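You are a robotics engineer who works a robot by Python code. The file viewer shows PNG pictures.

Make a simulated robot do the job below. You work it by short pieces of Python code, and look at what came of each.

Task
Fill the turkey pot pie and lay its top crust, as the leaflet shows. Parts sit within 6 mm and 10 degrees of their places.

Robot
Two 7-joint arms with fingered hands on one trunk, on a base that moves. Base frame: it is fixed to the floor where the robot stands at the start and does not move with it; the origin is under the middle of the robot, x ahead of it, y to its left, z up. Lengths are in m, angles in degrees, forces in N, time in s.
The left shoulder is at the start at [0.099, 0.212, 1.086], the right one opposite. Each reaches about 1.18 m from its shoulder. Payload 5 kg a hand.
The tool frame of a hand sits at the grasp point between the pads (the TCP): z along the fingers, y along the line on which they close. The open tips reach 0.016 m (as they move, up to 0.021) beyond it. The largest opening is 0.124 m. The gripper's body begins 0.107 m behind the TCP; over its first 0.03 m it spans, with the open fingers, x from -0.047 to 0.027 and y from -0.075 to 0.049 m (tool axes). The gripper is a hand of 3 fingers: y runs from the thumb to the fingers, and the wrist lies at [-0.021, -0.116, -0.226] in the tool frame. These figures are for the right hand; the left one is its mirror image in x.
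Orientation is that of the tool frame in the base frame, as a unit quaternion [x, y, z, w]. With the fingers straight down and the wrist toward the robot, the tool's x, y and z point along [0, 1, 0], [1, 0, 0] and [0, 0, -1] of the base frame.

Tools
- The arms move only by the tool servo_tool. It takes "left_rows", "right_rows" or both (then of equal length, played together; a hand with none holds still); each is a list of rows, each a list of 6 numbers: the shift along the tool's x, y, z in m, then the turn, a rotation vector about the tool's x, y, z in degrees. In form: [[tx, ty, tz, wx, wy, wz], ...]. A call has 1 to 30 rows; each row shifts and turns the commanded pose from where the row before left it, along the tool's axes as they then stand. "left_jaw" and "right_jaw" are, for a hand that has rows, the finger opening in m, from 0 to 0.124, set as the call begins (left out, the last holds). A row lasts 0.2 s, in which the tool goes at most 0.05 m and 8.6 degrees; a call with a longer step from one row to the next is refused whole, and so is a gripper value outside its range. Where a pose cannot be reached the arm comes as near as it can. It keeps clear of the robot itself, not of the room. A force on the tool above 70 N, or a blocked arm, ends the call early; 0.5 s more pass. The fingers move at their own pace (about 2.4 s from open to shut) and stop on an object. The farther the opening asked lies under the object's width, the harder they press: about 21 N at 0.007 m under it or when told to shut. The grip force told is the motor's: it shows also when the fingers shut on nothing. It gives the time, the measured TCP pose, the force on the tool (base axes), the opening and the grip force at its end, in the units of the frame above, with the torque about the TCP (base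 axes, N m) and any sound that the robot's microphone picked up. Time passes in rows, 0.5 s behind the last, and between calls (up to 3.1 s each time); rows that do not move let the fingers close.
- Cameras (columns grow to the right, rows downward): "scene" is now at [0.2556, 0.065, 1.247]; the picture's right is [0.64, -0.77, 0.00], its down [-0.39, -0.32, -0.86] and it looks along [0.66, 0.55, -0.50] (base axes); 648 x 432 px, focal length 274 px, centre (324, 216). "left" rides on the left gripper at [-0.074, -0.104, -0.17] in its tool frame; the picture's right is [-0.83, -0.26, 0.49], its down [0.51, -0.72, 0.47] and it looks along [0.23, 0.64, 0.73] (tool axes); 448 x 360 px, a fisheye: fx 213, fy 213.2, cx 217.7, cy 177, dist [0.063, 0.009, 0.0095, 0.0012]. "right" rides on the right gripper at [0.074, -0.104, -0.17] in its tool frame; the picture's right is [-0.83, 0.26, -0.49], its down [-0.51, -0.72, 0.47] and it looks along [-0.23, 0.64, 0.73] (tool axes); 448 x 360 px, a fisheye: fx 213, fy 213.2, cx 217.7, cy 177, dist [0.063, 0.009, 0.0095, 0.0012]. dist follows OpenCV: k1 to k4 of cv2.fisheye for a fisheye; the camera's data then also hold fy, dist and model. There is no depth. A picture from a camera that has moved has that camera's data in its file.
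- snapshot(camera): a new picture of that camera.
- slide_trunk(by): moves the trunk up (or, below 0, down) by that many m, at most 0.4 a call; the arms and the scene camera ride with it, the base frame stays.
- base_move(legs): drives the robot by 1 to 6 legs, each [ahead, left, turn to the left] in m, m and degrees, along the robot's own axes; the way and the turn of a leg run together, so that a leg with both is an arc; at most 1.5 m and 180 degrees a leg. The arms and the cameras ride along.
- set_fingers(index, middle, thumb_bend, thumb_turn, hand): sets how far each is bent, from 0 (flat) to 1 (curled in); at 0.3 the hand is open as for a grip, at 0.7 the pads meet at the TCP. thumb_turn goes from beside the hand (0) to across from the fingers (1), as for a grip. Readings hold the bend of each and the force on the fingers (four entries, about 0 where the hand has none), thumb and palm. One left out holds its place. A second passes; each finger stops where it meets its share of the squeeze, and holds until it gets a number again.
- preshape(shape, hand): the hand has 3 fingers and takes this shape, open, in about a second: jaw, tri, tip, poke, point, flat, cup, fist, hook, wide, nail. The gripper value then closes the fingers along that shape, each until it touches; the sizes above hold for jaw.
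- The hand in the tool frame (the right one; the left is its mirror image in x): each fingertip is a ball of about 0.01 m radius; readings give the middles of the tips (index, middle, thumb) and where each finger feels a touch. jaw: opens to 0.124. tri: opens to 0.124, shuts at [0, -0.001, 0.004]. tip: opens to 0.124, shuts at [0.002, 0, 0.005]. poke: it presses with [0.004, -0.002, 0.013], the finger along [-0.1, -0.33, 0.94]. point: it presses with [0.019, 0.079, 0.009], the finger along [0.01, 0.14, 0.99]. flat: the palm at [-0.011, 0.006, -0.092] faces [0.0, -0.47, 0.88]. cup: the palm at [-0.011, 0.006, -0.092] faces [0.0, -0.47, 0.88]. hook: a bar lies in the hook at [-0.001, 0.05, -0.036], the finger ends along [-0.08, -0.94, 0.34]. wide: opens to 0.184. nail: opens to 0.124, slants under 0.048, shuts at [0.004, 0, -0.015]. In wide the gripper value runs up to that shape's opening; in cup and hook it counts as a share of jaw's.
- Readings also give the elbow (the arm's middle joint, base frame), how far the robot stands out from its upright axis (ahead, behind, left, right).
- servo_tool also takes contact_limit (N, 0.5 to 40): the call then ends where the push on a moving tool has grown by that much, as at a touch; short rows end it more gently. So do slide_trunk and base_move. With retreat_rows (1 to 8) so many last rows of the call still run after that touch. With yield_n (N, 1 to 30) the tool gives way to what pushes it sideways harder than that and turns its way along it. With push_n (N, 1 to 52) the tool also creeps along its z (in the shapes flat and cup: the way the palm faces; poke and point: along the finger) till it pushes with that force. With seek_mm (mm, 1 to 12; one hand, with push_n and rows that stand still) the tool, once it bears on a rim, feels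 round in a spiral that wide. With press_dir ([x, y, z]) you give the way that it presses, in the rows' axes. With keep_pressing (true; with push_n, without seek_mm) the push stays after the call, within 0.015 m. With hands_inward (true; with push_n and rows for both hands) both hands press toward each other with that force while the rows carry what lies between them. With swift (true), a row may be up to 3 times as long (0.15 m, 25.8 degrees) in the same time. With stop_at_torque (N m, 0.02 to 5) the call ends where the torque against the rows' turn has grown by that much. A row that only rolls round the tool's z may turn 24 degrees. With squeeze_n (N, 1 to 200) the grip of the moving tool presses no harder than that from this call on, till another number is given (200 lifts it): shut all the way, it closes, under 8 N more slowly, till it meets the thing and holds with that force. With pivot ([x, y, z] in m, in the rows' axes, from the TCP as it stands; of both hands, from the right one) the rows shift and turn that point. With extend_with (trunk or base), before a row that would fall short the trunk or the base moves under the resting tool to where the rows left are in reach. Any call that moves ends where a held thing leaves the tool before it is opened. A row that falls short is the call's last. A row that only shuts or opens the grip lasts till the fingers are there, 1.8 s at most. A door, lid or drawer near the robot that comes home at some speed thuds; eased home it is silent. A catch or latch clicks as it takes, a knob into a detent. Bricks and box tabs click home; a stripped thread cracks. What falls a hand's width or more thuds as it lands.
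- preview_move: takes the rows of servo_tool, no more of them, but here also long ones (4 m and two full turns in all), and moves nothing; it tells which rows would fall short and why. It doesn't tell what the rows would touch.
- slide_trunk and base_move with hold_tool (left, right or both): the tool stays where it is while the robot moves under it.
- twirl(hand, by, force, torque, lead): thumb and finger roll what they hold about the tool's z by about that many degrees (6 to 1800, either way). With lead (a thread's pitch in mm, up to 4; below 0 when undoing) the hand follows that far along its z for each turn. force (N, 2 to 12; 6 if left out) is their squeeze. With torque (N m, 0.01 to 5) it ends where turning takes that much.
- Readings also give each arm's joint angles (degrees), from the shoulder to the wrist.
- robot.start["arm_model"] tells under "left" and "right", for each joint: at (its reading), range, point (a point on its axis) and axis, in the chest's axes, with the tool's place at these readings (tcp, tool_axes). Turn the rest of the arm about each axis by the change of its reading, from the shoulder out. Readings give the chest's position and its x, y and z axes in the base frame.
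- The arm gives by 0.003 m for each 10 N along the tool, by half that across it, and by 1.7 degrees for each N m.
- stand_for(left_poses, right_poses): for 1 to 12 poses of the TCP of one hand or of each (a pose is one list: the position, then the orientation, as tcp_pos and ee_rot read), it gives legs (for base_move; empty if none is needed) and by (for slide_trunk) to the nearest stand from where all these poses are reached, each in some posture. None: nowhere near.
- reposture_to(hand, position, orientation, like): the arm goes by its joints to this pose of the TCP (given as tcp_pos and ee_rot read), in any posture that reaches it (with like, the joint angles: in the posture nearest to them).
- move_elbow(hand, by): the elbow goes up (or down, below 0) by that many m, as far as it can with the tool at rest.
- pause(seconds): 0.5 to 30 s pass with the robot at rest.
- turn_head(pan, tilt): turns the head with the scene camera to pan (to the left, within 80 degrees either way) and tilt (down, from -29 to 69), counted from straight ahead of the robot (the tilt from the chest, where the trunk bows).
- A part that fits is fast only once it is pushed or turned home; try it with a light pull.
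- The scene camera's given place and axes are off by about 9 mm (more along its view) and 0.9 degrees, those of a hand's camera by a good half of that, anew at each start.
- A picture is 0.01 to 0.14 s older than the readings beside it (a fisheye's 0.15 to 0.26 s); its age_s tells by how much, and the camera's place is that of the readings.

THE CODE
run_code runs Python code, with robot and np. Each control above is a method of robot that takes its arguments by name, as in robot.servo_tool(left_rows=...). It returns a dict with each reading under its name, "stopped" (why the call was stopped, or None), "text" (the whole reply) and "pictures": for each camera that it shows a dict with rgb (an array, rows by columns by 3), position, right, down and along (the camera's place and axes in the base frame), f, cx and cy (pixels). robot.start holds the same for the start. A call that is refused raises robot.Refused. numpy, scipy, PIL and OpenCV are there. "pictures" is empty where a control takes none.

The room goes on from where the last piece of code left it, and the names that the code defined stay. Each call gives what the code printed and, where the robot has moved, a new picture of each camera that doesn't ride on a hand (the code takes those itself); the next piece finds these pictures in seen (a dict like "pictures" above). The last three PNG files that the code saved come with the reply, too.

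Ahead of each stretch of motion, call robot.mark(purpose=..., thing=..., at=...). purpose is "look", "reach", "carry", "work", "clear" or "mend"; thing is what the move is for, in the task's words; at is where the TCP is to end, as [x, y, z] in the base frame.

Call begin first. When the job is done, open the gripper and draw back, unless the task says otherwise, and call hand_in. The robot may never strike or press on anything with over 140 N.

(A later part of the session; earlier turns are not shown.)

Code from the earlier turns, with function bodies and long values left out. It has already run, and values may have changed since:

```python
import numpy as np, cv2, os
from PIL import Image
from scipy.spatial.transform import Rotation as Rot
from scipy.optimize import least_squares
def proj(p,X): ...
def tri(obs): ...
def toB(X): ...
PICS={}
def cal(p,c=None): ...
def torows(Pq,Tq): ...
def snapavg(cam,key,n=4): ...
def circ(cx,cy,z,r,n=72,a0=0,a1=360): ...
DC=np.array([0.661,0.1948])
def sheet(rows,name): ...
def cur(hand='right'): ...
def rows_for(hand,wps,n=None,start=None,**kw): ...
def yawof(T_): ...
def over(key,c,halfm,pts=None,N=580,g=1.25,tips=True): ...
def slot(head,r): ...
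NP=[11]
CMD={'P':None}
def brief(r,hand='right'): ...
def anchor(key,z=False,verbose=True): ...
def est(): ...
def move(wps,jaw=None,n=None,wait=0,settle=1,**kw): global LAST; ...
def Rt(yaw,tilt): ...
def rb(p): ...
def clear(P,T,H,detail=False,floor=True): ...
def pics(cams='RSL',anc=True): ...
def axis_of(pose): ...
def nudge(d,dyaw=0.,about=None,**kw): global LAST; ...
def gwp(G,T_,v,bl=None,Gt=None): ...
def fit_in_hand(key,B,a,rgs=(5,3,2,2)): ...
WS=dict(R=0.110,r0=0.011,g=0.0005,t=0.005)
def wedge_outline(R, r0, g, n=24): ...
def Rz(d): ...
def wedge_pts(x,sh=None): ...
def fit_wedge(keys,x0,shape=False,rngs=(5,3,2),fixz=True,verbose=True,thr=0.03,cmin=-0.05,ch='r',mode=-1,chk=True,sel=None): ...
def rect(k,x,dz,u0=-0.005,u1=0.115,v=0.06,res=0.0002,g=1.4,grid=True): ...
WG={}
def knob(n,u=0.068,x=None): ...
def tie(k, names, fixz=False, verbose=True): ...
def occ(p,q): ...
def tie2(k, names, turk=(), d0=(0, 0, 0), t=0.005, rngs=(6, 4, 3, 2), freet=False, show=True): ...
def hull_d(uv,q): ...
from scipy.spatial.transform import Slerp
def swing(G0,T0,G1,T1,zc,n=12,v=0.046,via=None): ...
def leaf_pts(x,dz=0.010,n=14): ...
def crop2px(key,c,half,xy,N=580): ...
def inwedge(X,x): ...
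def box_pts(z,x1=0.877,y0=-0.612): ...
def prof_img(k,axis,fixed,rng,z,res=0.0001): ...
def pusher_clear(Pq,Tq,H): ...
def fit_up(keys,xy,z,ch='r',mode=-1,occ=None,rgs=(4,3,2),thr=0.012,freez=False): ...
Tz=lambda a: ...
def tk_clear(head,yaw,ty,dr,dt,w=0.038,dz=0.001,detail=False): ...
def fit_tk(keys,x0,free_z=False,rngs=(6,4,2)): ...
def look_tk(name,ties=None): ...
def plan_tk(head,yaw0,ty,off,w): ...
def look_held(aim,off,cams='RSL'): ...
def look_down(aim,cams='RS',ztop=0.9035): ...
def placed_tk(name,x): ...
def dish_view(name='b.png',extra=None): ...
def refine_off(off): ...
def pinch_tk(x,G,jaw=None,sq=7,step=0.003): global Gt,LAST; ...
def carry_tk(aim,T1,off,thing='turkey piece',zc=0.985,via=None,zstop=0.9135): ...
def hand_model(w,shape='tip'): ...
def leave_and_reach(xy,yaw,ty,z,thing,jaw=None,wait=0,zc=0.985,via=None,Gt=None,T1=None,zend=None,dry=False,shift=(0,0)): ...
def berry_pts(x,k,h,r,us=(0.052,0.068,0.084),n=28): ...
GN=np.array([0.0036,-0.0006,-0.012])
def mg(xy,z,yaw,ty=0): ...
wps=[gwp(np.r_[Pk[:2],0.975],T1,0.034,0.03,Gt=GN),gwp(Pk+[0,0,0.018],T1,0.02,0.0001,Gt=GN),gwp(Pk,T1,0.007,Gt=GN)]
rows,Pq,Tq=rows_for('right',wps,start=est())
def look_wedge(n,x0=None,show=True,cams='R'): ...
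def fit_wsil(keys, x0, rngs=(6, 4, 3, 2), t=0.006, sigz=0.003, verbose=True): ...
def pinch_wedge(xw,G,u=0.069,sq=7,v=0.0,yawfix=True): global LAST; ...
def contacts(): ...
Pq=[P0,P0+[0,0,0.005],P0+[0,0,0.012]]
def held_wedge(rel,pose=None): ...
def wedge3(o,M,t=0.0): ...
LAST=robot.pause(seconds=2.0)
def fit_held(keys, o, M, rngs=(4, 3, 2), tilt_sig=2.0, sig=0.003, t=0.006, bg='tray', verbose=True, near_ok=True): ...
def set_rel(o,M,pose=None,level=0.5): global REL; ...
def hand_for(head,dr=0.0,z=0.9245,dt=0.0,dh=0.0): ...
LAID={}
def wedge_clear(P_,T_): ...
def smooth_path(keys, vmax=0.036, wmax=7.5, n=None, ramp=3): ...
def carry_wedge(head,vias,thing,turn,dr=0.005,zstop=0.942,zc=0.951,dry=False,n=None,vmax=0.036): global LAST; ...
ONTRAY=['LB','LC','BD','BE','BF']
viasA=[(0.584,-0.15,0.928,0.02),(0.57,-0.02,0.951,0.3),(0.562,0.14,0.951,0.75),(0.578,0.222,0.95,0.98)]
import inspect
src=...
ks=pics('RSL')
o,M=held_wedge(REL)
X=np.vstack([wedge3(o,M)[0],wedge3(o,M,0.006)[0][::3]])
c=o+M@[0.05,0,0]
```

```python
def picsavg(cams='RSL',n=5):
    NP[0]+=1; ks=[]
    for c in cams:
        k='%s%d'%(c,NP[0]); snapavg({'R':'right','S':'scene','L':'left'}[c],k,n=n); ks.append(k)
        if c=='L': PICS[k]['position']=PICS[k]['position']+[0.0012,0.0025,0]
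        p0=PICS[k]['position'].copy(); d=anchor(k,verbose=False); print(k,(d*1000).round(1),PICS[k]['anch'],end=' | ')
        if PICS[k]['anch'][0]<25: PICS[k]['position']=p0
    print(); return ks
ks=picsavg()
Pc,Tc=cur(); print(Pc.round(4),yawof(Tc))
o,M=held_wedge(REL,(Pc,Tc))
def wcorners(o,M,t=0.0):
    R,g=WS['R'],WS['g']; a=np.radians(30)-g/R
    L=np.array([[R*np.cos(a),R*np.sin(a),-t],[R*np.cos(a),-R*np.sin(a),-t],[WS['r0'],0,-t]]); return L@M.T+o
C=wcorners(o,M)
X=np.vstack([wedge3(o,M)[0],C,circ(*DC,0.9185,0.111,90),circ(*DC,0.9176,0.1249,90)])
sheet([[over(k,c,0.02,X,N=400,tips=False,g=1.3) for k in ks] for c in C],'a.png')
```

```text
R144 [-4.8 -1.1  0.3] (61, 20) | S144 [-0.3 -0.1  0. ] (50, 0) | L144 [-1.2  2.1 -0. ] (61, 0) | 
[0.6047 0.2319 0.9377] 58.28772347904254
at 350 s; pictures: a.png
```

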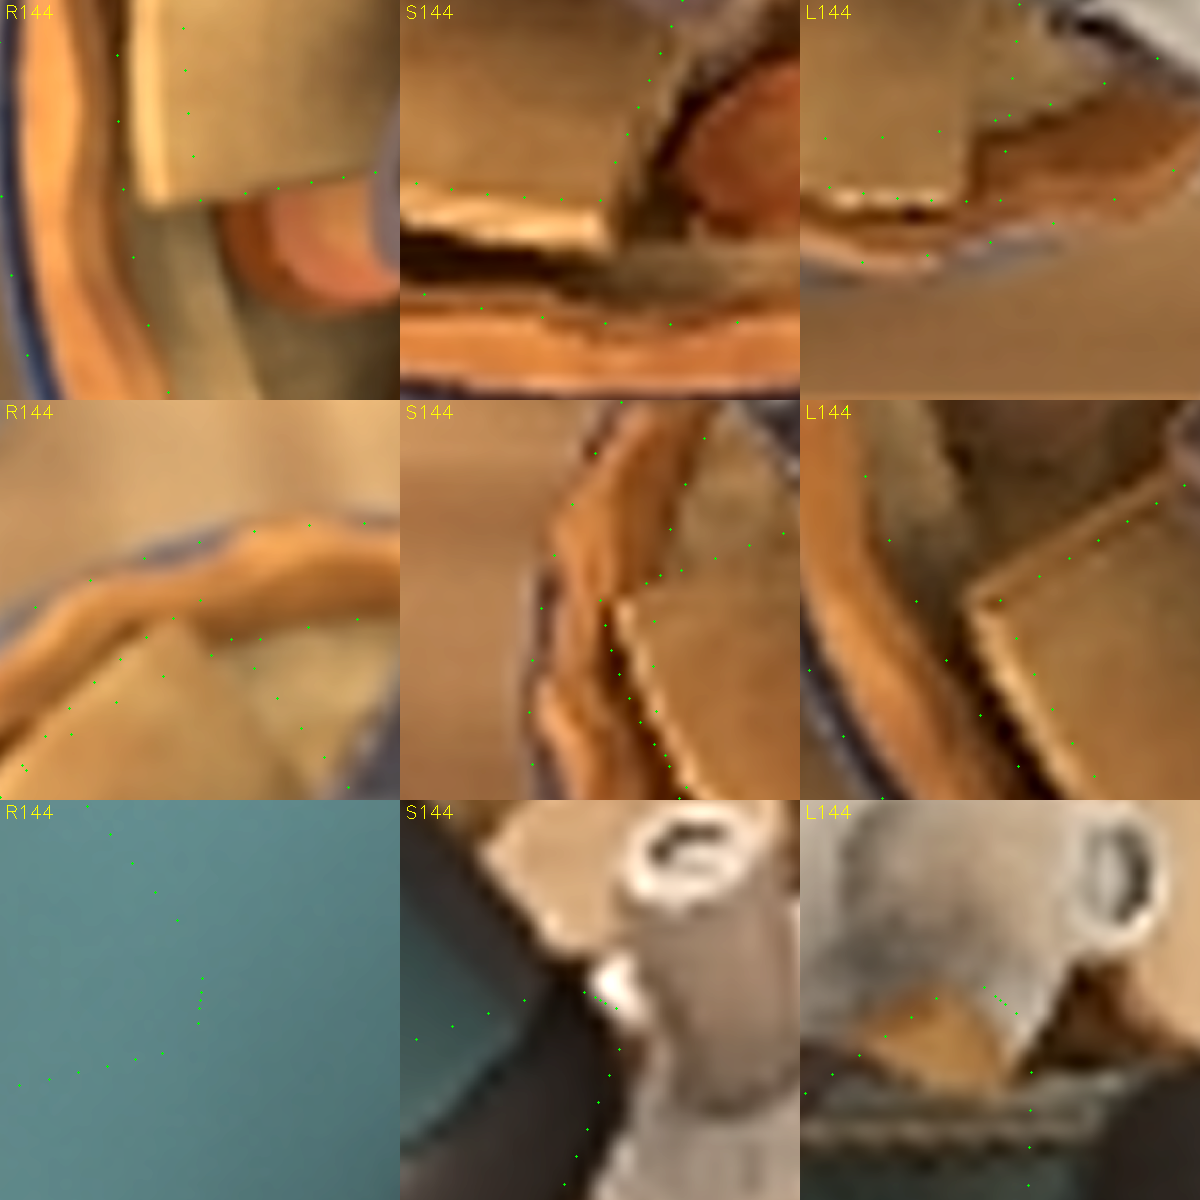

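```python
def fit_corners(ks,C,picks,o,M,half=0.02,N=400,zsig=0.002,tsig=1.5):
    obs=[(i,cal(PICS[k]),crop2px(k,C[i],half,xy,N)) for (i,k),xy in picks.items()]
    for i in range(3):
        ob=[(p,*q) for j,p,q in obs if j==i]
        if len(ob)>1: X,e=tri(ob); print(i,((X-C[i])*1000).round(1),e)
    c0=o+M@[0.069,0,0]
    def pose(y):
        M2=Rot.from_rotvec(np.radians(y[3:])).as_matrix()@M; return c0+y[:3]*0.001-M2@[0.069,0,0],M2
    def f(y):
        Cw=wcorners(*pose(y)); return np.r_[np.concatenate([(proj(p,Cw[i])[0]-q)/0.5 for i,p,q in obs]),y[2]*0.001/zsig,y[3:5]/tsig]
    s=least_squares(f,np.zeros(6)); print('shift',s.x[:3].round(1),'rot',s.x[3:].round(2),'res px',(s.fun[:-3]*0.5).round(1))
    return pose(s.x)
def report_pose(o,M,head):
    c=o+M@[0.069,0,0]; L=Rz(head).T@np.r_[c[:2]-DC,0]; h=np.degrees(np.arctan2(M[1,0],M[0,0]))
    print('knob dr %.1f dt %.1f mm, z %.4f, dh %.2f, normal (radial,tang) deg'%((L[0]-0.069)*1000,L[1]*1000,c[2],(h-head+180)%360-180),np.degrees((Rz(head).T@M[:,2])[:2]).round(1))
picks={(0,ks[0]):(172,205),(0,ks[1]):(203,212),(0,ks[2]):(162,190),(1,ks[0]):(177,218),(1,ks[1]):(233,198),(1,ks[2]):(188,207),(2,ks[2]):(165,205)}
o2,M2=fit_corners(ks,C,picks,o,M); report_pose(o,M,150); report_pose(o2,M2,150)
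X=np.vstack([wedge3(o2,M2)[0],wcorners(o2,M2)])
c=o+M@[0.055,0,0]
sheet([[over(k,c,0.07,X,N=600,tips=False) for k in ks]],'a.png')
```

```text
0 [-0.2  0.7 -4.2] [array([ 1.3, -0.7]), array([-0.1,  0.8]), array([0.3, 0. ])]
1 [-0.3 -1.2 -2.4] [array([1.1, 0.4]), array([-1.2,  1.1]), array([ 0.7, -0.6])]
shift [-0.6 -0.3 -4.1] rot [ 1.08  0.55 -0.49] res px [ 0.6  0.1  0.1  1.2  0.5  0.4  0.8 -0.  -1.5  1.3 -0.  -0.8  0.4  0.1]
knob dr 3.4 dt -0.4 mm, z 0.9414, dh -0.02, normal (radial,tang) deg [ 0.1 -0.2]
knob dr 3.7 dt 0.1 mm, z 0.9373, dh -0.51, normal (radial,tang) deg [-0.9  0.5]
at 350 s; pictures: a.png
```

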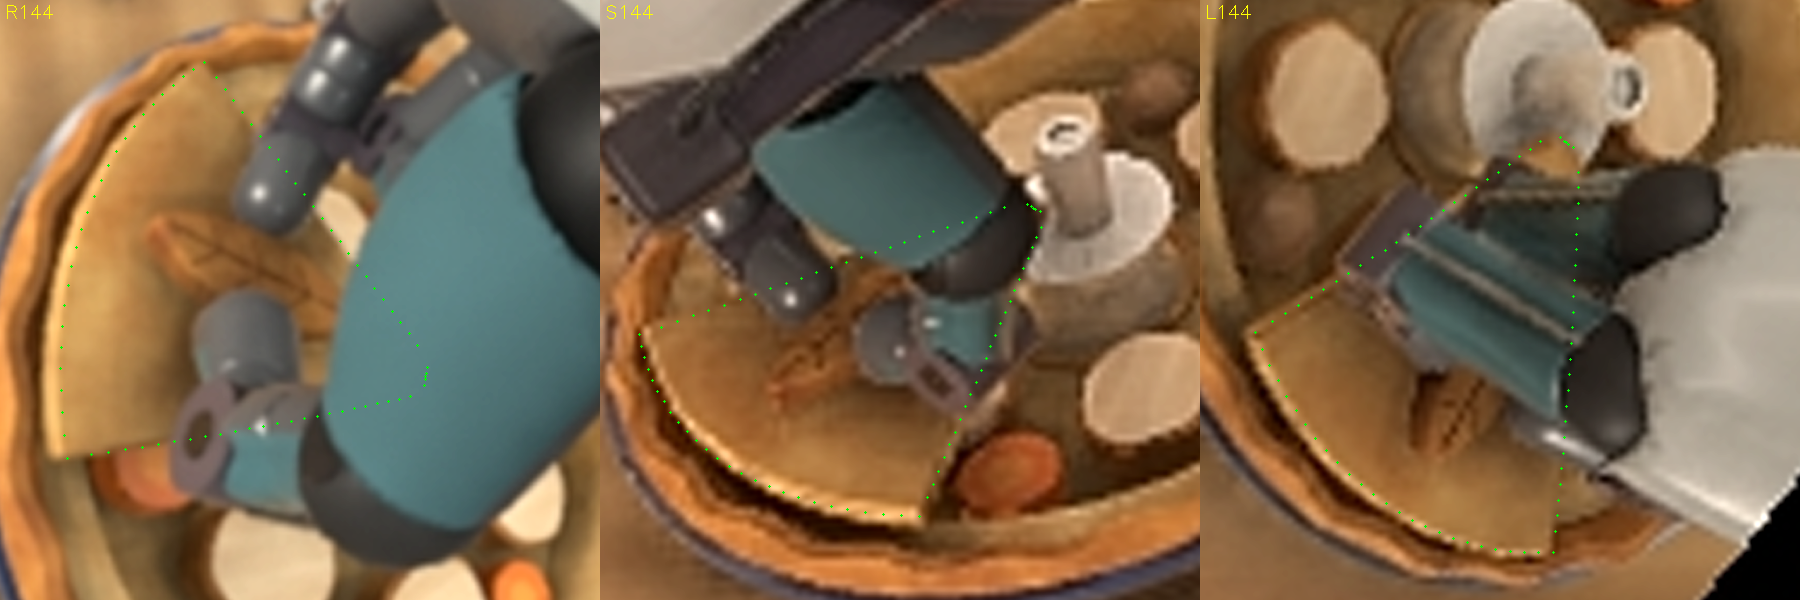

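```python
def lower_wedge(o2,M2,head,dr=0.0006,dt=0.0,dh=0.0,extra=0.006,lim=1.5,step=0.002,hgain=1.0,thing='leaf wedge of the top crust'):
    global LAST
    P0,T0=est(); c=o2+M2@[0.069,0,0]; tgt=slot(head,0.069+dr)+(Rz(head)@[0,dt,0])[:2]; dxy=tgt-c[:2]
    h=np.degrees(np.arctan2(M2[1,0],M2[0,0])); dyaw=-((h-head-dh+180)%360-180)*hgain; dz=c[2]-0.9245+extra; about=REL[0]+REL[1]@[0.069,0,0]
    print('dxy',(dxy*1000).round(1),'dyaw %.2f dz %.1f'%(dyaw,dz*1000))
    zs=np.r_[0.0005,0.0015,np.arange(0.0015+step,dz+step/2,step)]; Pq=[P0];Tq=[T0]
    for i,z in enumerate(zs):
        f=[0.75,1][min(i,1)]; T_=Rz(dyaw*f)@T0; Pq.append(P0+T0@about-T_@about+np.r_[dxy*f,-z]); Tq.append(T_)
    robot.mark(purpose='carry',thing=thing,at=toB(Pq[-1]+[0,0,extra]).tolist())
    LAST=robot.servo_tool(right_rows=torows(Pq,Tq),contact_limit=lim); brief(LAST); contacts()
    CMD['P']=Pq[-1].copy(); CMD['T']=Tq[-1].copy(); CMD['zfree']=True
    print('sank mm %.1f'%((P0[2]-cur()[0][2])*1000))
def check_laid(head,dr=0.0006,dt=0.,dh=0.,z=0.9245):
    global ks,C,o,M
    ks=picsavg(); M=Rz(head+dh); o=np.r_[slot(head,0.069+dr),z]+Rz(head)@[0,dt,0]-M@[0.069,0,0]; C=wcorners(o,M)
    X=np.vstack([wedge3(o,M)[0],C]); c=o+M@[0.055,0,0]
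    sheet([[over(k,c,0.07,X,N=600,tips=False) for k in ks]],'a.png')
    sheet([[over(k,c,0.02,X,N=400,tips=False,g=1.3) for k in ks] for c in C],'b.png')
lower_wedge(o2,M2,150,hgain=0.6)
report_pose(*held_wedge(REL),150)
check_laid(150)
```

```text
dxy [ 2.7 -1.5] dyaw 0.30 dz 18.8
t 352.8 stop stopped in row 10 (right hand): the force on the tool change P [0.6068 0.2317 0.9255] rd [0.6064 0.2298 0.9261] yaw 58.8 F [-0.4  0.4  1.1] w 0.0158 ff [6.2, 0.1, 0.0, 0.0, 6.1, 0.0] q [123, 17, -100, 109, 65, -51, 44]
    ['right_fingertips: [[0.0048, 0.0164, -0.0153], [-0.013, -0.0028, -0.0705], [0.0037, -0.0201, -0.0165]]', 'right_touch: [[0.005, 0.0095, -0.0122], -, [0.0034, -0.0123, -0.0123]]']
dist 0.0365 contact - centre (tool) mm [[0.2, -6.9, 3.1], [-0.3, 7.8, 4.2]]
sank mm 13.1
knob dr 1.4 dt -1.3 mm, z 0.9292, dh 0.46, normal (radial,tang) deg [ 0.3 -0.2]
R145 [-2.2 -1.6 -0.8] (65, 28) | S145 [0.2 0.6 0. ] (39, 0) | L145 [-1.2  2.2 -0. ] (70, 0) |
at 353 s; pictures: scene, a.png, b.png
```

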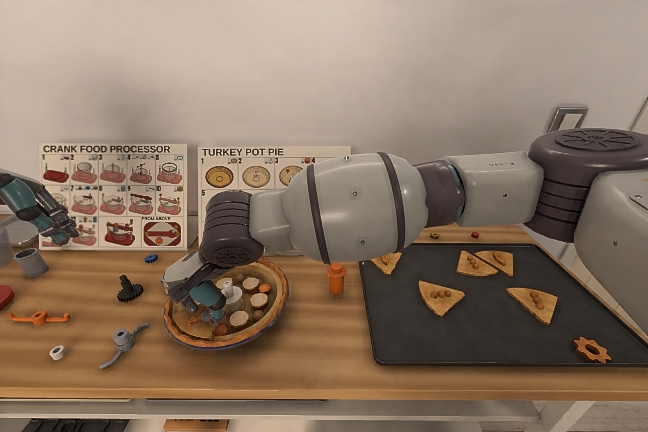

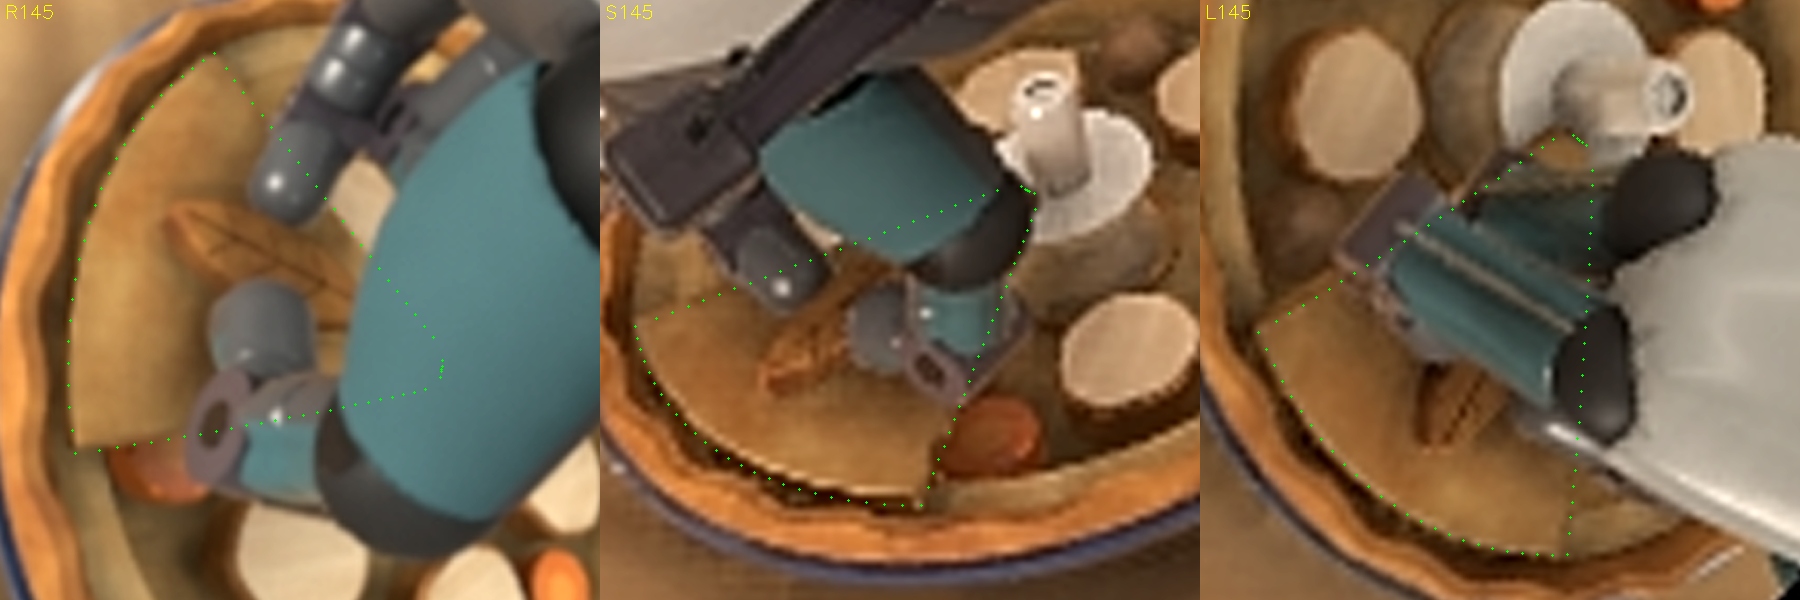

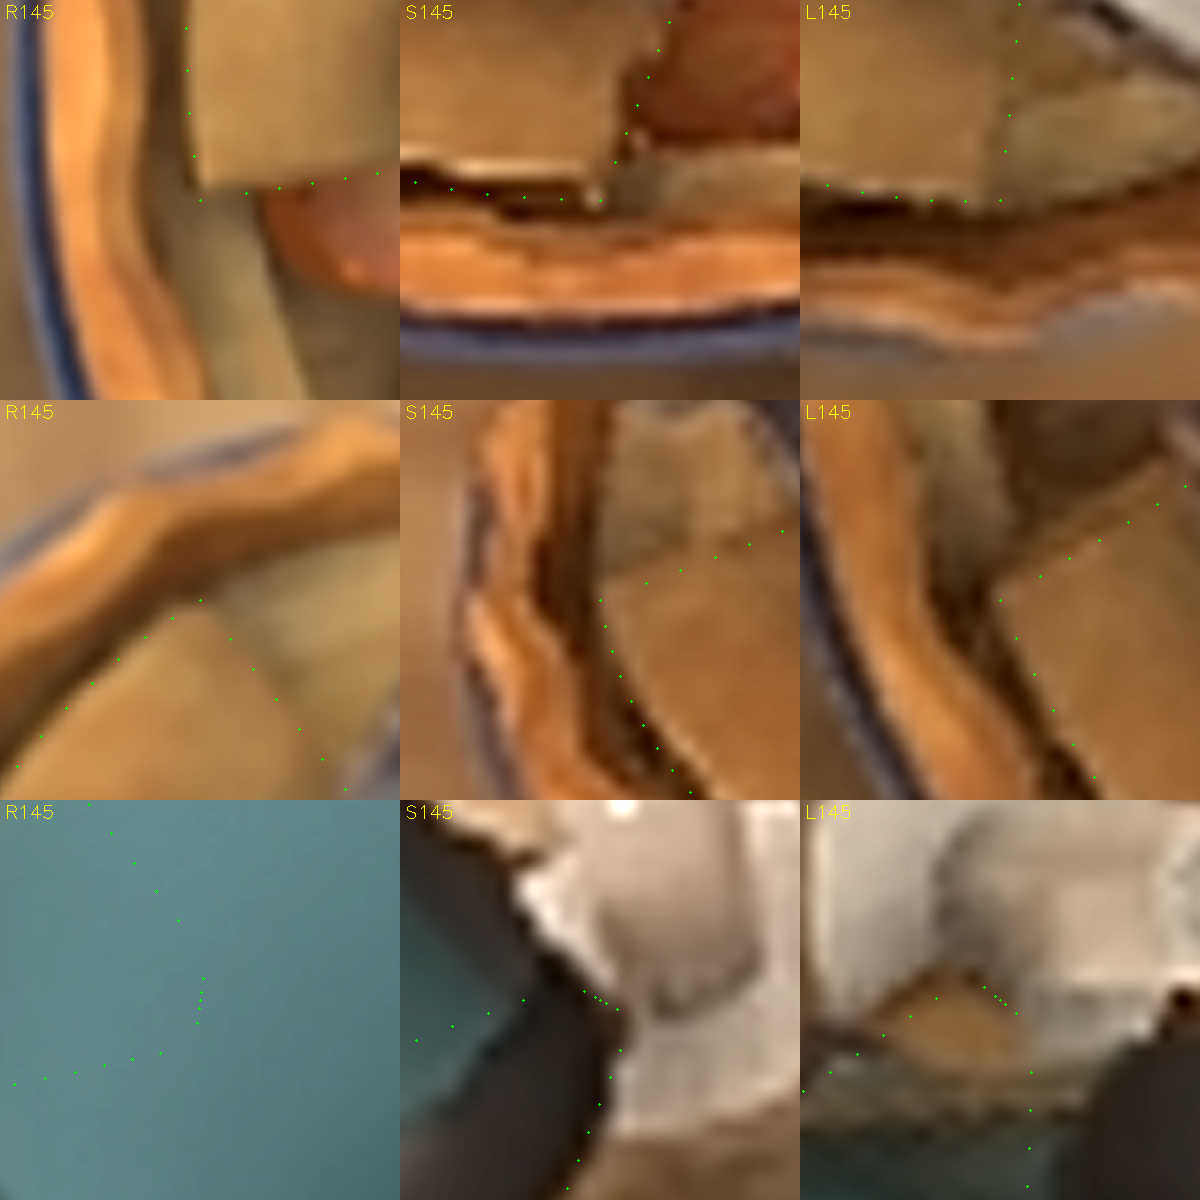

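```python
LAID['LA']=np.r_[DC,0.9245,150.]
print(knob('LC',0.069), WG['LC'])
wps=leave_and_reach(knob('LC',0.069)[:2],89,0,0.917,'leaf wedge of the top crust',jaw=0.028,wait=2,via=(0.69,-0.03),Gt=GN,dry=True)
rows,Pq,Tq=rows_for('right',wps,start=est()); print(len(rows)); print(np.array([np.r_[P_+T_@GN,yawof(T_)] for P_,T_ in zip(Pq,Tq)]).round(3))
print(robot.preview_move(right_rows=rows)['text'][:200])
```

```text
[ 0.8162 -0.1674] [ 0.7472 -0.1664  0.887  -0.8348]
pusher -7.8
Traceback (most recent call last):
  File "code201", line 3, in <module>
    wps=leave_and_reach(knob('LC',0.069)[:2],89,0,0.917,'leaf wedge of the top crust',jaw=0.028,wait=2,via=(0.69,-0.03),Gt=GN,dry=True)
  File "code179", line 9, in leave_and_reach
    pc=pusher_clear(Pq,Tq,hand_model(jaw or w0)); print('pusher',pc); assert pc>8
                                                                             ^^^^
AssertionError
at 353 s; pictures: none, as the robot has not moved
```

```python
def reach_nail(xy,yaw,thing,z=0.917,jaw=0.028,wait=2,zc=0.98,via=None,dry=False,zend=0.899):
    P0,T0=est(); G0=P0+T0@GN; T1=Rt(yaw,0); G1=np.r_[xy,z]; sl=Slerp([0,1],Rot.from_matrix([T0,T1]))
    g=lambda *a:gwp(*a,Gt=GN); wps=[g(G0+[0,0,0.014],T0,0.007,0.0001),g(np.r_[G0[:2],zc-0.003],T0,0.035,0.018)]
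    if via is not None:
        via=np.array(via); fr=np.linalg.norm(via-G0[:2]); fr/=fr+np.linalg.norm(via-G1[:2]); wps+=[g(np.r_[via,zc],sl(fr).as_matrix(),0.046,0.08)]
    wps+=[g(np.r_[G1[:2],0.955],T1,0.046,0.025),g(G1+[0,0,0.008],T1,0.028,0.0001),g(G1,T1,0.010)]
    rows,Pq,Tq=rows_for('right',wps,start=est()); H=hand_model(jaw,'nail'); pc=pusher_clear(Pq,Tq,H); fc=min(clear(P_,T_,H,True,False)['funnel'] for P_,T_ in zip(Pq,Tq)); print('rows',len(rows),'pusher',pc,'funnel',fc)
    if dry:
        print(np.array([np.r_[P_+T_@GN,yawof(T_)] for P_,T_ in zip(Pq,Tq)]).round(3)); print(robot.preview_move(right_rows=rows)['text'][:150]); return
    assert pc>8 and fc>8
    robot.mark(purpose='reach',thing=thing,at=toB(np.r_[xy,zend]-T1@GN).tolist())
    move(wps,jaw=jaw,wait=wait)
np.set_printoptions(suppress=True)
reach_nail(knob('LC',0.069)[:2],89,'leaf wedge of the top crust',via=(0.70,-0.04),zc=0.988,dry=True)
```

```text
rows 17 pusher 9.8 funnel 30.6
[[ 0.603  0.232  0.938 58.653]
 [ 0.603  0.232  0.944 58.653]
 [ 0.603  0.232  0.951 58.653]
 [ 0.603  0.232  0.963 58.653]
 [ 0.607  0.222  0.984 59.289]
 [ 0.62   0.184  0.986 61.991]
 [ 0.635  0.143  0.986 64.863]
 [ 0.65   0.102  0.986 67.736]
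 [ 0.664  0.061  0.987 70.608]
 [ 0.679  0.02   0.987 73.486]
 [ 0.698 -0.02   0.985 76.41 ]
 [ 0.72  -0.057  0.981 79.321]
 [ 0.746 -0.091  0.975 82.185]
 [ 0.775 -0.123  0.967 85.007]
 [ 0.802 -0.152  0.959 87.639]
 [ 0.816 -0.167  0.942 89.   ]
 [ 0.816 -0.167  0.925 89.   ]
 [ 0.816 -0.167  0.917 89.   ]]
every row is in reach
right fingertips at the last pose, as now bent (base frame): [[0.785, 0.687, 0.92], [0.81, 0.676, 0.976], [0.801, 0.653, 0.921]]
at 353 s; pictures: scene
```

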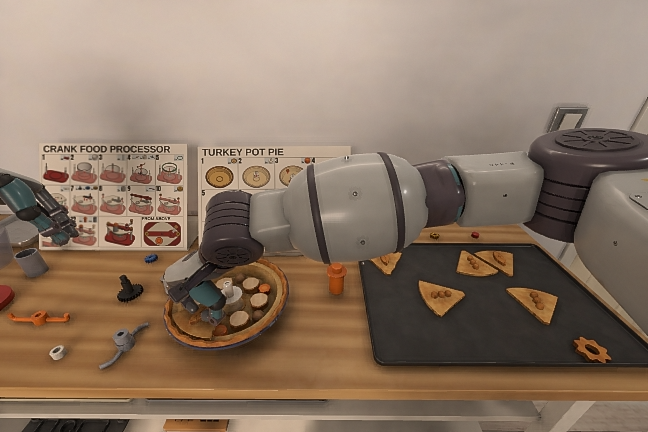

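```python
reach_nail(knob('LC',0.069)[:2],89,'leaf wedge of the top crust',via=(0.695,-0.05),zc=0.995)
xw,G,k=look_wedge('LC')
Image.open('a.png').save('c.png')
ks=picsavg('SL'); xl=LAID['LA']; o,M=xl[:3],Rz(xl[3]); X=wedge3(o,M)[0]
sheet([[over(k_,np.r_[DC,0.92],0.13,X,N=700,tips=False) for k_ in ks]],'b.png')
```

```text
rows 17 pusher 15.1 funnel 37.3
rows 20 t 357.9 stop  P [ 0.8203 -0.1675  0.9044] rd [ 0.819  -0.1685  0.903 ] yaw 88.8 F [-0.5 -0.1  0. ] w 0.0292 ff [0.0, 0.1, 0.1, 0.0, 0.1, 0.1] q [112, 42, -87, 76, 117, -67, -62]
    ['right_fingertips: [[0.0048, 0.0253, -0.014], [-0.0121, -0.004, -0.0571], [0.0026, -0.0246, -0.0169]]']
    err mm [ 0.5 -0.6 -0.6] deg [ 0.06  0.05 -0.23]
wedge [ 0.7466 -0.1669  0.8874 -1.312 ] [(54, 0.2)]
G [ 0.8166 -0.1671  0.9198] yaw 88.8 G in wedge (u,v,h) mm [70.   1.4 32.4] yaw - across 0.1
S147 [-0.3  0.3  0. ] (94, 0) | L147 [-1.2  2.3 -0. ] (101, 0) |
at 358 s; pictures: scene, a.png, c.png, b.png
```

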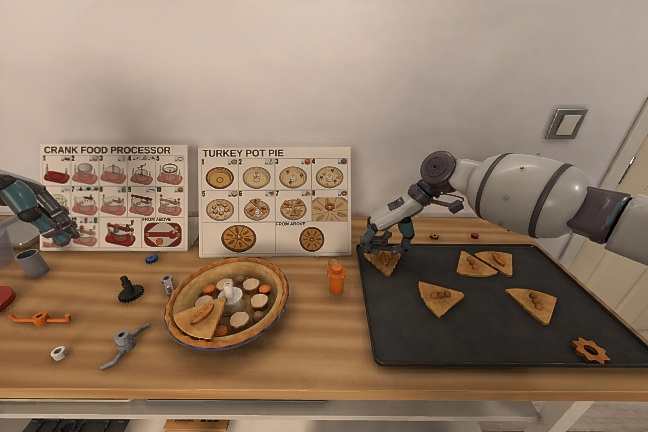

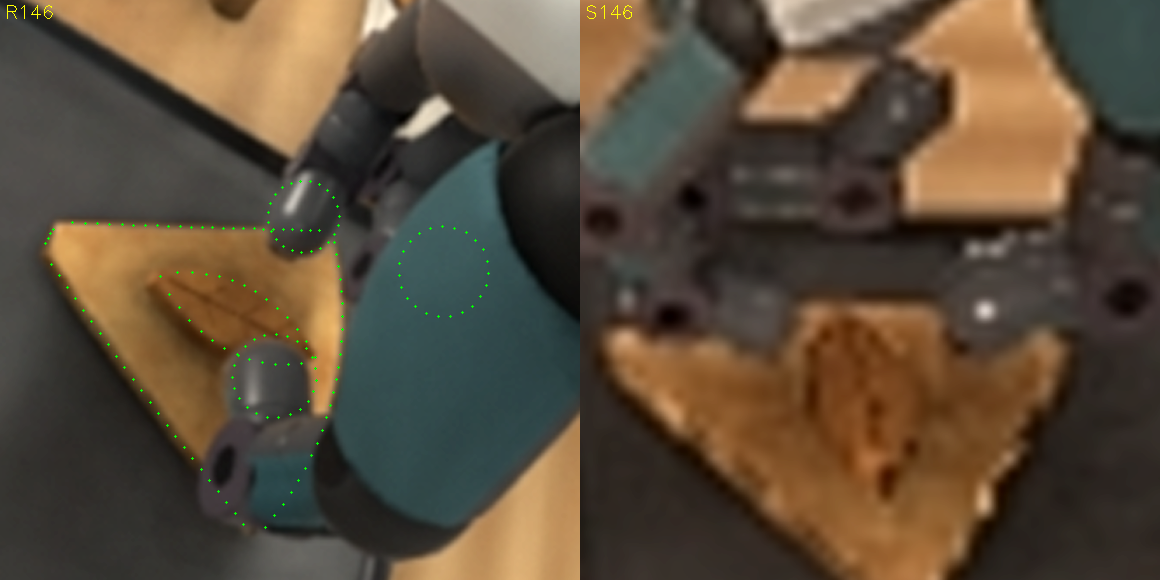

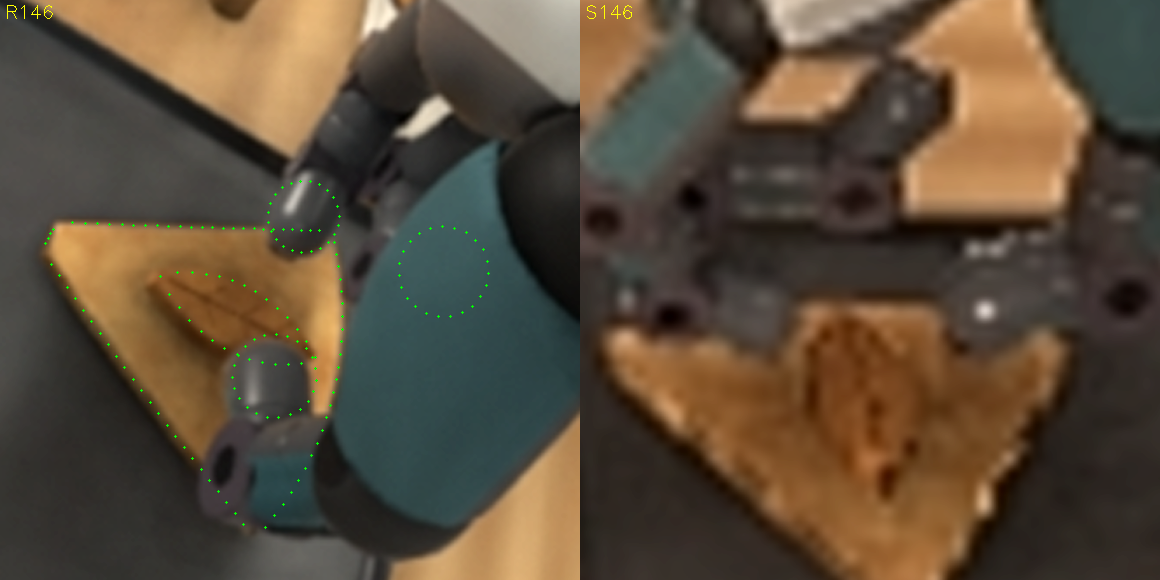

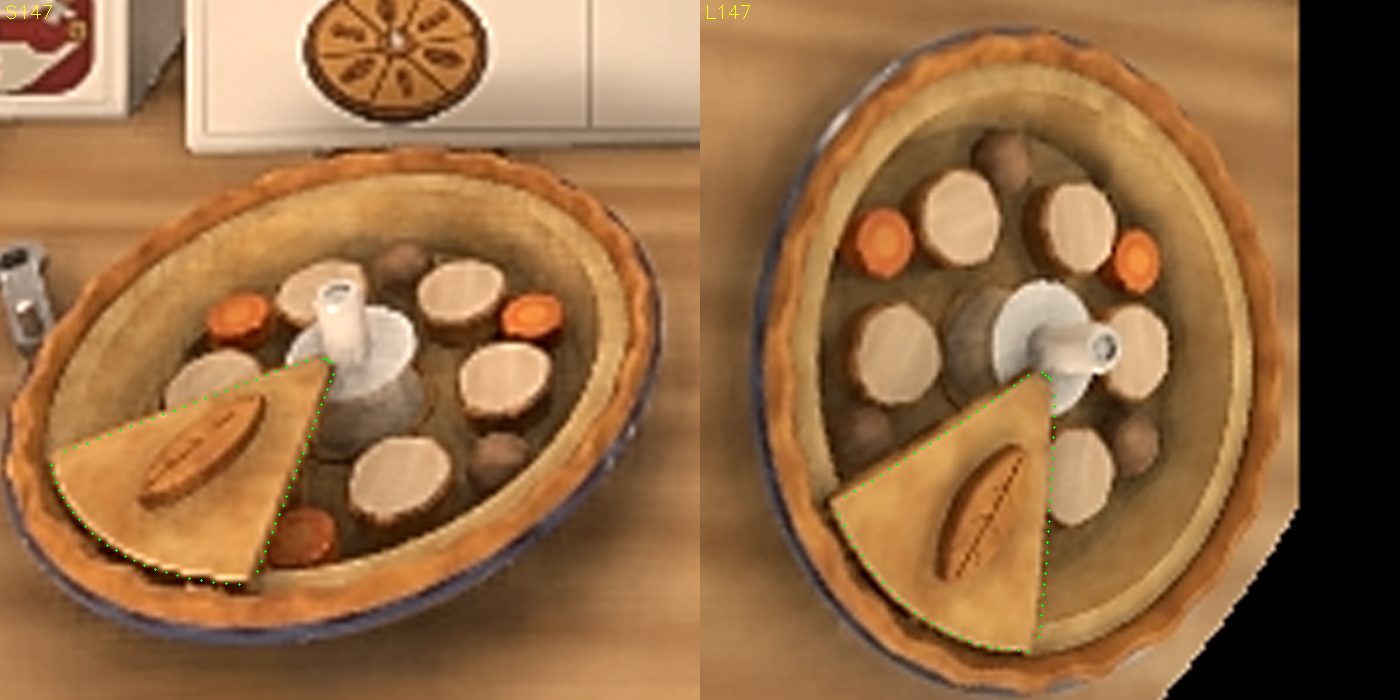

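```python
pinch_wedge(xw,G); contacts()
xw,G,k=look_wedge('LC',xw)
Pc,Tc=cur(); print(Pc.round(4)); set_rel(xw[:3],Rz(xw[3])); print(REL[0].round(4))
```

```text
t 359.8 stop stopped in row 7 (right hand): the force on the tool changed P [ 0.8194 -0.1692  0.8866] rd [ 0.819  -0.1694  0.8862] yaw 88.8 F [0.3 0.7 0.9] w 0.0293 ff [0.5, 0.0, 0.1, 0.0, 0.0, 0.1] q [112, 42, -88, 76, 118, -65, -63]
    ['right_fingertips: [[0.0045, 0.0247, -0.0153], [-0.0121, -0.004, -0.0571], [0.0026, -0.0246, -0.0169]]', 'right_touch: [[0.0104, 0.0184, -0.0038], -, -]']
t 361.6 stop  P [ 0.8182 -0.1689  0.8855] rd [ 0.8178 -0.17    0.8855] yaw 88.7 F [0.7 0.3 4.9] w 0.0166 ff [7.4, 0.0, 0.1, 0.1, 6.6, 0.0] q [112, 42, -88, 76, 118, -65, -63]
    ['right_fingertips: [[0.0062, 0.0173, -0.0155], [-0.013, -0.0049, -0.0679], [0.0022, -0.0205, -0.0169]]', 'right_touch: [[0.0069, 0.0099, -0.0123], -, [0.0044, -0.0121, -0.0154]]']
dist 0.038 contact - centre (tool) mm [[0.7, -7.4, 3.2], [2.2, 8.4, 1.5]]
wedge [ 0.7453 -0.1711  0.8875 -0.4363] [(41, 0.28)]
G [ 0.814  -0.1705  0.9017] yaw 88.7 G in wedge (u,v,h) mm [68.7  1.2 14.2] yaw - across -0.9
[ 0.8182 -0.1689  0.8855]
[ 0.0729 -0.0039 -0.002 ]
at 362 s; pictures: scene, a.png
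```

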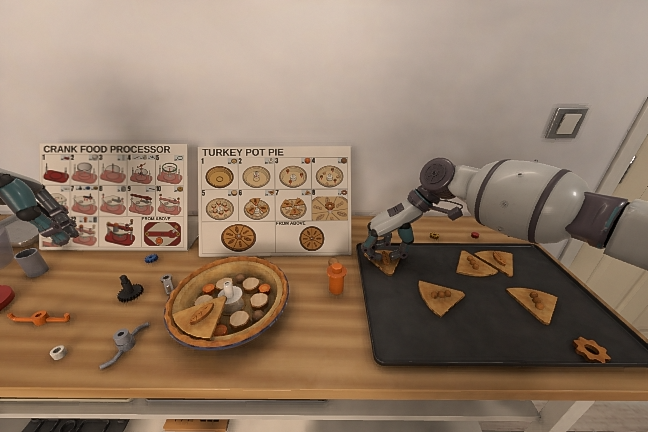

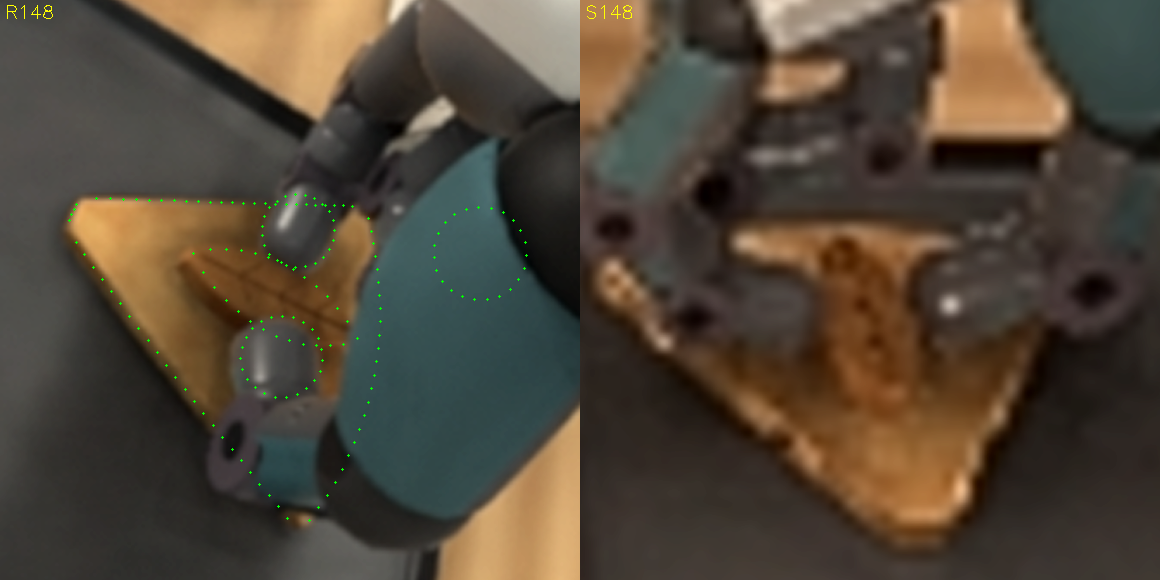

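```python
ONTRAY.remove('LC')
_wc=wedge_clear
def wedge_clear(P_,T_):
    c=_wc(P_,T_); o,M=held_wedge(REL,(P_,T_)); X=wedge3(o,M,0.006)[0]
    c['leaflet']=np.hypot(np.maximum(0.835-X[:,0],0),np.maximum(-0.07-X[:,1],0)).min()
    rim=((X[:,0]<0.545)|(X[:,0]>0.865)|(abs(X[:,1]+0.095)<0.015)|(X[:,1]<-0.6))&(X[:,1]<-0.07); c['trayrim']=(X[rim,2].min()-0.895) if rim.any() else 1
    return c
o,M=held_wedge(REL); c0=o+M@[0.069,0,0]; print(c0)
viasC=[(c0[0]-0.0005,c0[1],0.902,0.0),(0.795,-0.15,0.955,0.08),(0.735,-0.06,0.985,0.4),(0.685,0.04,0.982,0.78),(0.663,0.108,0.964,0.98)]
carry_wedge(-90,viasC,'leaf wedge of the top crust',-89,dr=0.003,zstop=0.946,dry=True,n=21)
```

```text
[ 0.8143 -0.1717  0.8875]
rows 21 max acc 0.32 {'wall': np.float64(8.0), 'stem': np.float64(5.0), 'pusher': np.float64(14.1), 'tray': np.float64(2.0), 'LA': np.float64(45.6), 'LB': np.float64(238.2), 'BD': np.float64(93.2), 'BE': np.float64(163.0), 'BF': np.float64(286.5), 'leaflet': np.float64(24.6), 'trayrim': np.float64(42.9)} hand/pusher 23.7 hand/funnel 52.0
max step 0.030 turn 7.8
every row is in reach
right fingertips at the last pose, as now bent (base frame): [[0.548, 0.877, 0.957], [0.535, 0.851, 1.011], [0.514, 0.859, 0.959]]
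at 362 s; pictures: scene
```

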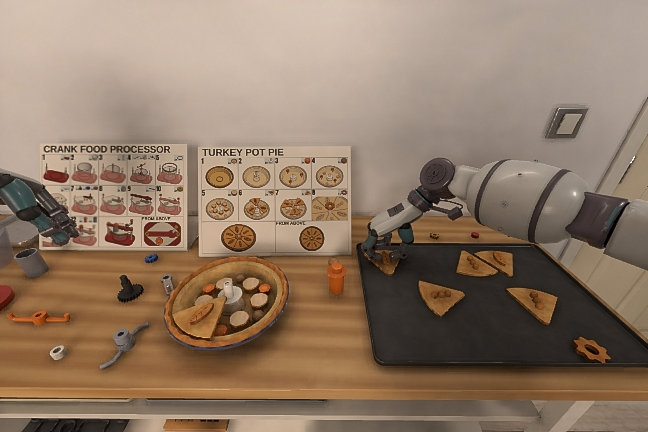

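```python
def look_held():
    global ks,C,o,M
    ks=picsavg(); o,M=held_wedge(REL); o=o-[0,0,0.003]; C=wcorners(o,M); X=np.vstack([wedge3(o,M)[0],C]); c=o+M@[0.055,0,0]
    sheet([[over(k,c,0.07,X,N=600,tips=False) for k in ks]],'a.png')
    sheet([[over(k,c,0.02,X,N=400,tips=False,g=1.3) for k in ks] for c in C],'b.png')
if carry_wedge(-90,viasC,'leaf wedge of the top crust',-89,dr=0.004,zstop=0.947,n=22):
    look_held(); report_pose(o,M,-90)
```

```text
rows 22 max acc 0.29 {'wall': np.float64(9.0), 'stem': np.float64(6.0), 'pusher': np.float64(15.3), 'tray': np.float64(1.9), 'LA': np.float64(46.3), 'LB': np.float64(238.2), 'BD': np.float64(93.1), 'BE': np.float64(163.0), 'BF': np.float64(286.4), 'leaflet': np.float64(23.5), 'trayrim': np.float64(52.2)} hand/pusher 23.7 hand/funnel 53.3
max step 0.028 turn 7.3
t 366.4 stop  P [0.6642 0.1167 0.9431] rd [0.6638 0.1158 0.9443] yaw -0.6 F [0.3 0.3 0.1] w 0.016 ff [5.2, 0.0, 0.0, 0.1, 4.8, 0.0] q [125, 20, -100, 114, 54, -85, 99]
    ['right_fingertips: [[0.0069, 0.0166, -0.0139], [-0.0134, -0.0024, -0.0715], [0.0043, -0.0198, -0.017]]', 'right_touch: [[0.0059, 0.0101, -0.0134], -, [0.0041, -0.0122, -0.0142]]']
dist 0.0366 contact - centre (tool) mm [[-1.0, -6.5, 0.5], [-0.2, 7.6, 2.8]]
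R149 [ 0.5 -0.2  0.5] (120, 0) | S149 [-0.7  0.6 -0. ] (59, 0) | L149 [-0.8  2.7 -0. ] (78, 0) | 
knob dr 5.2 dt 0.5 mm, z 0.9421, dh 0.25, normal (radial,tang) deg [0.  0.1]
at 366 s; pictures: scene, a.png, b.png
```

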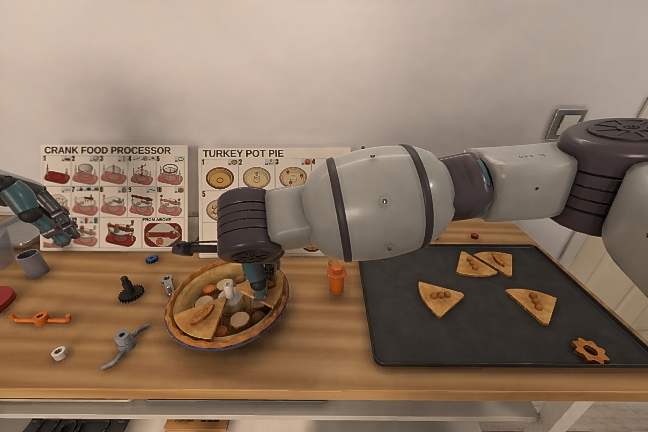

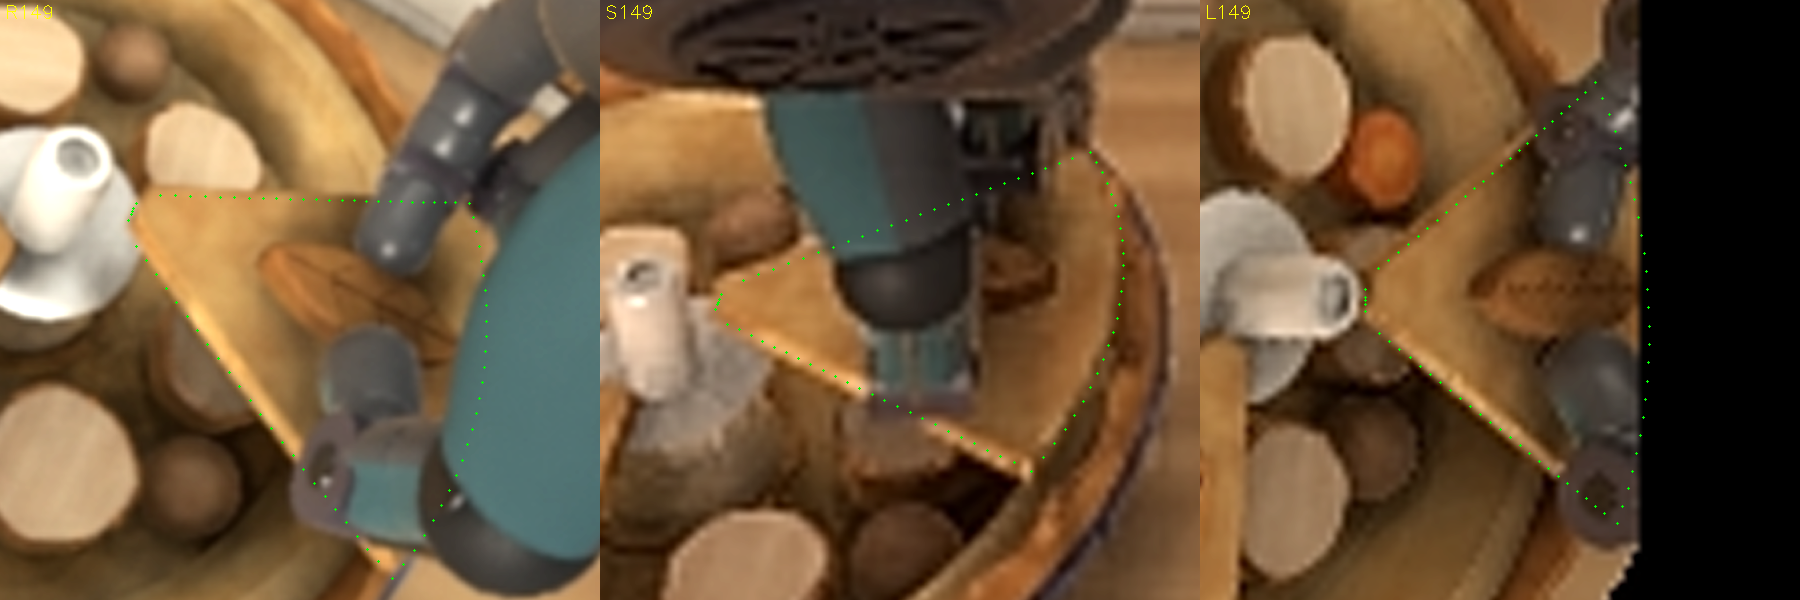

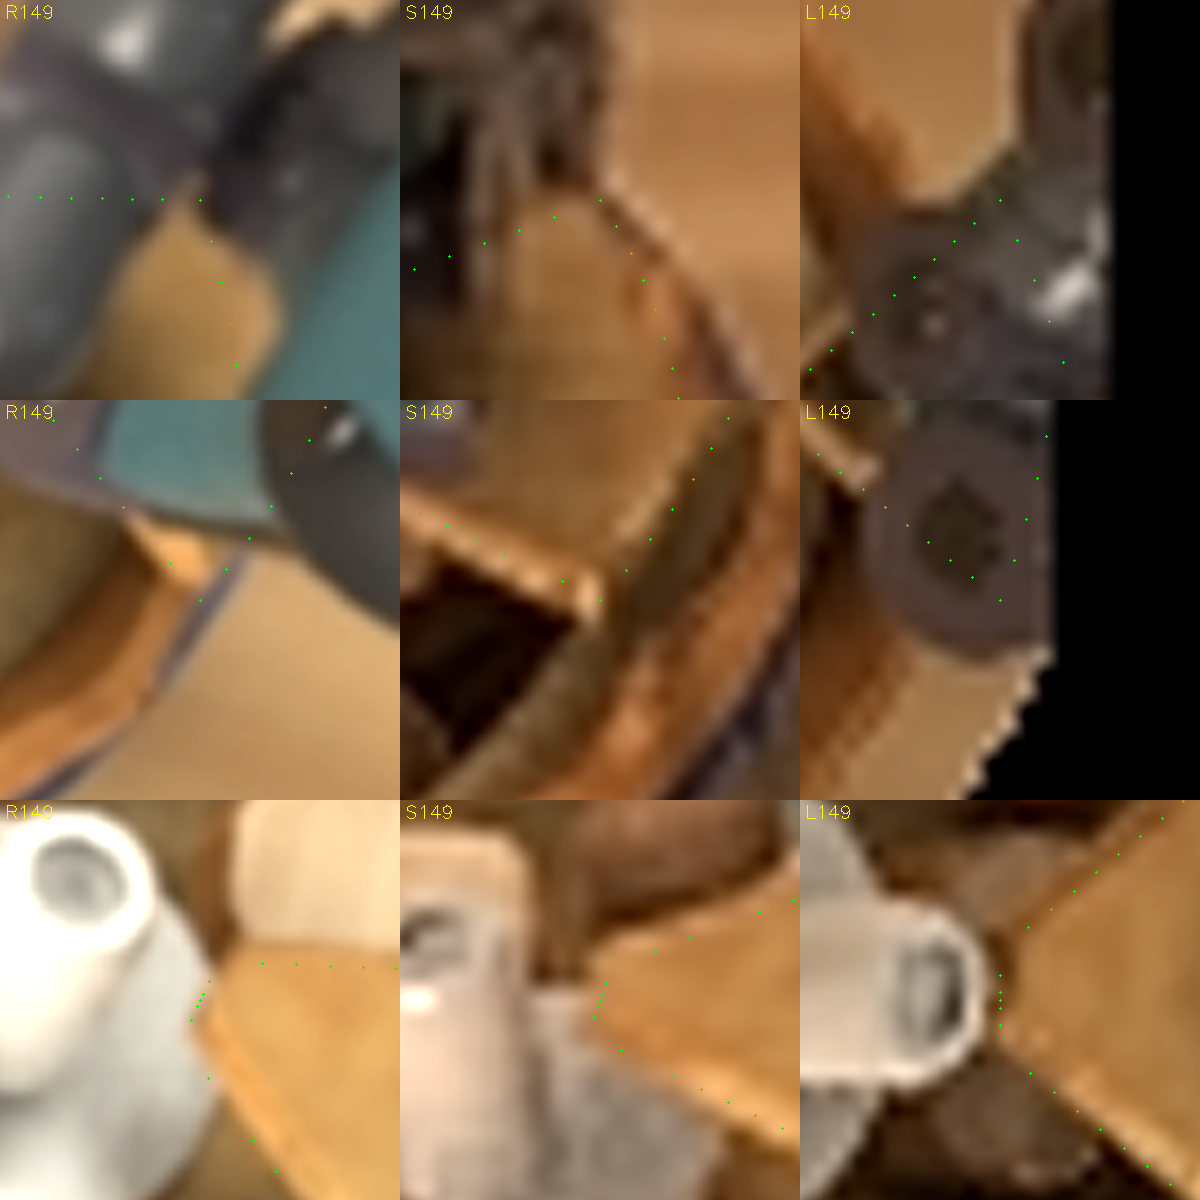

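```python
picks={(2,ks[0]):(226,180),(2,ks[1]):(193,180),(2,ks[2]):(214,187),(1,ks[0]):(213,170),(1,ks[1]):(192,172)}
o2,M2=fit_corners(ks,C,picks,o,M); report_pose(o2,M2,-90)
X=np.vstack([wedge3(o2,M2)[0],wcorners(o2,M2)])
c=o+M@[0.055,0,0]
sheet([[over(k,c,0.07,X,N=600,tips=False) for k in ks]],'a.png')
```

```text
1 [2.5 0.8 1.9] [array([-0.4,  0.3]), array([ 0.1, -0.2])]
2 [ 1.3 -0.2  2.3] [array([-1.4,  0.1]), array([ 0.4, -0.2]), array([ 0.2, -0. ])]
shift [ 2.6 -0.3  1. ] rot [ 0.61 -0.    0.25] res px [-1.  -0.4  0.7 -0.4 -0.  -0.7  0.2  0.6  0.9  0.1]
knob dr 5.6 dt 3.1 mm, z 0.9432, dh 0.50, normal (radial,tang) deg [0.6 0.1]
at 366 s; pictures: a.png
```

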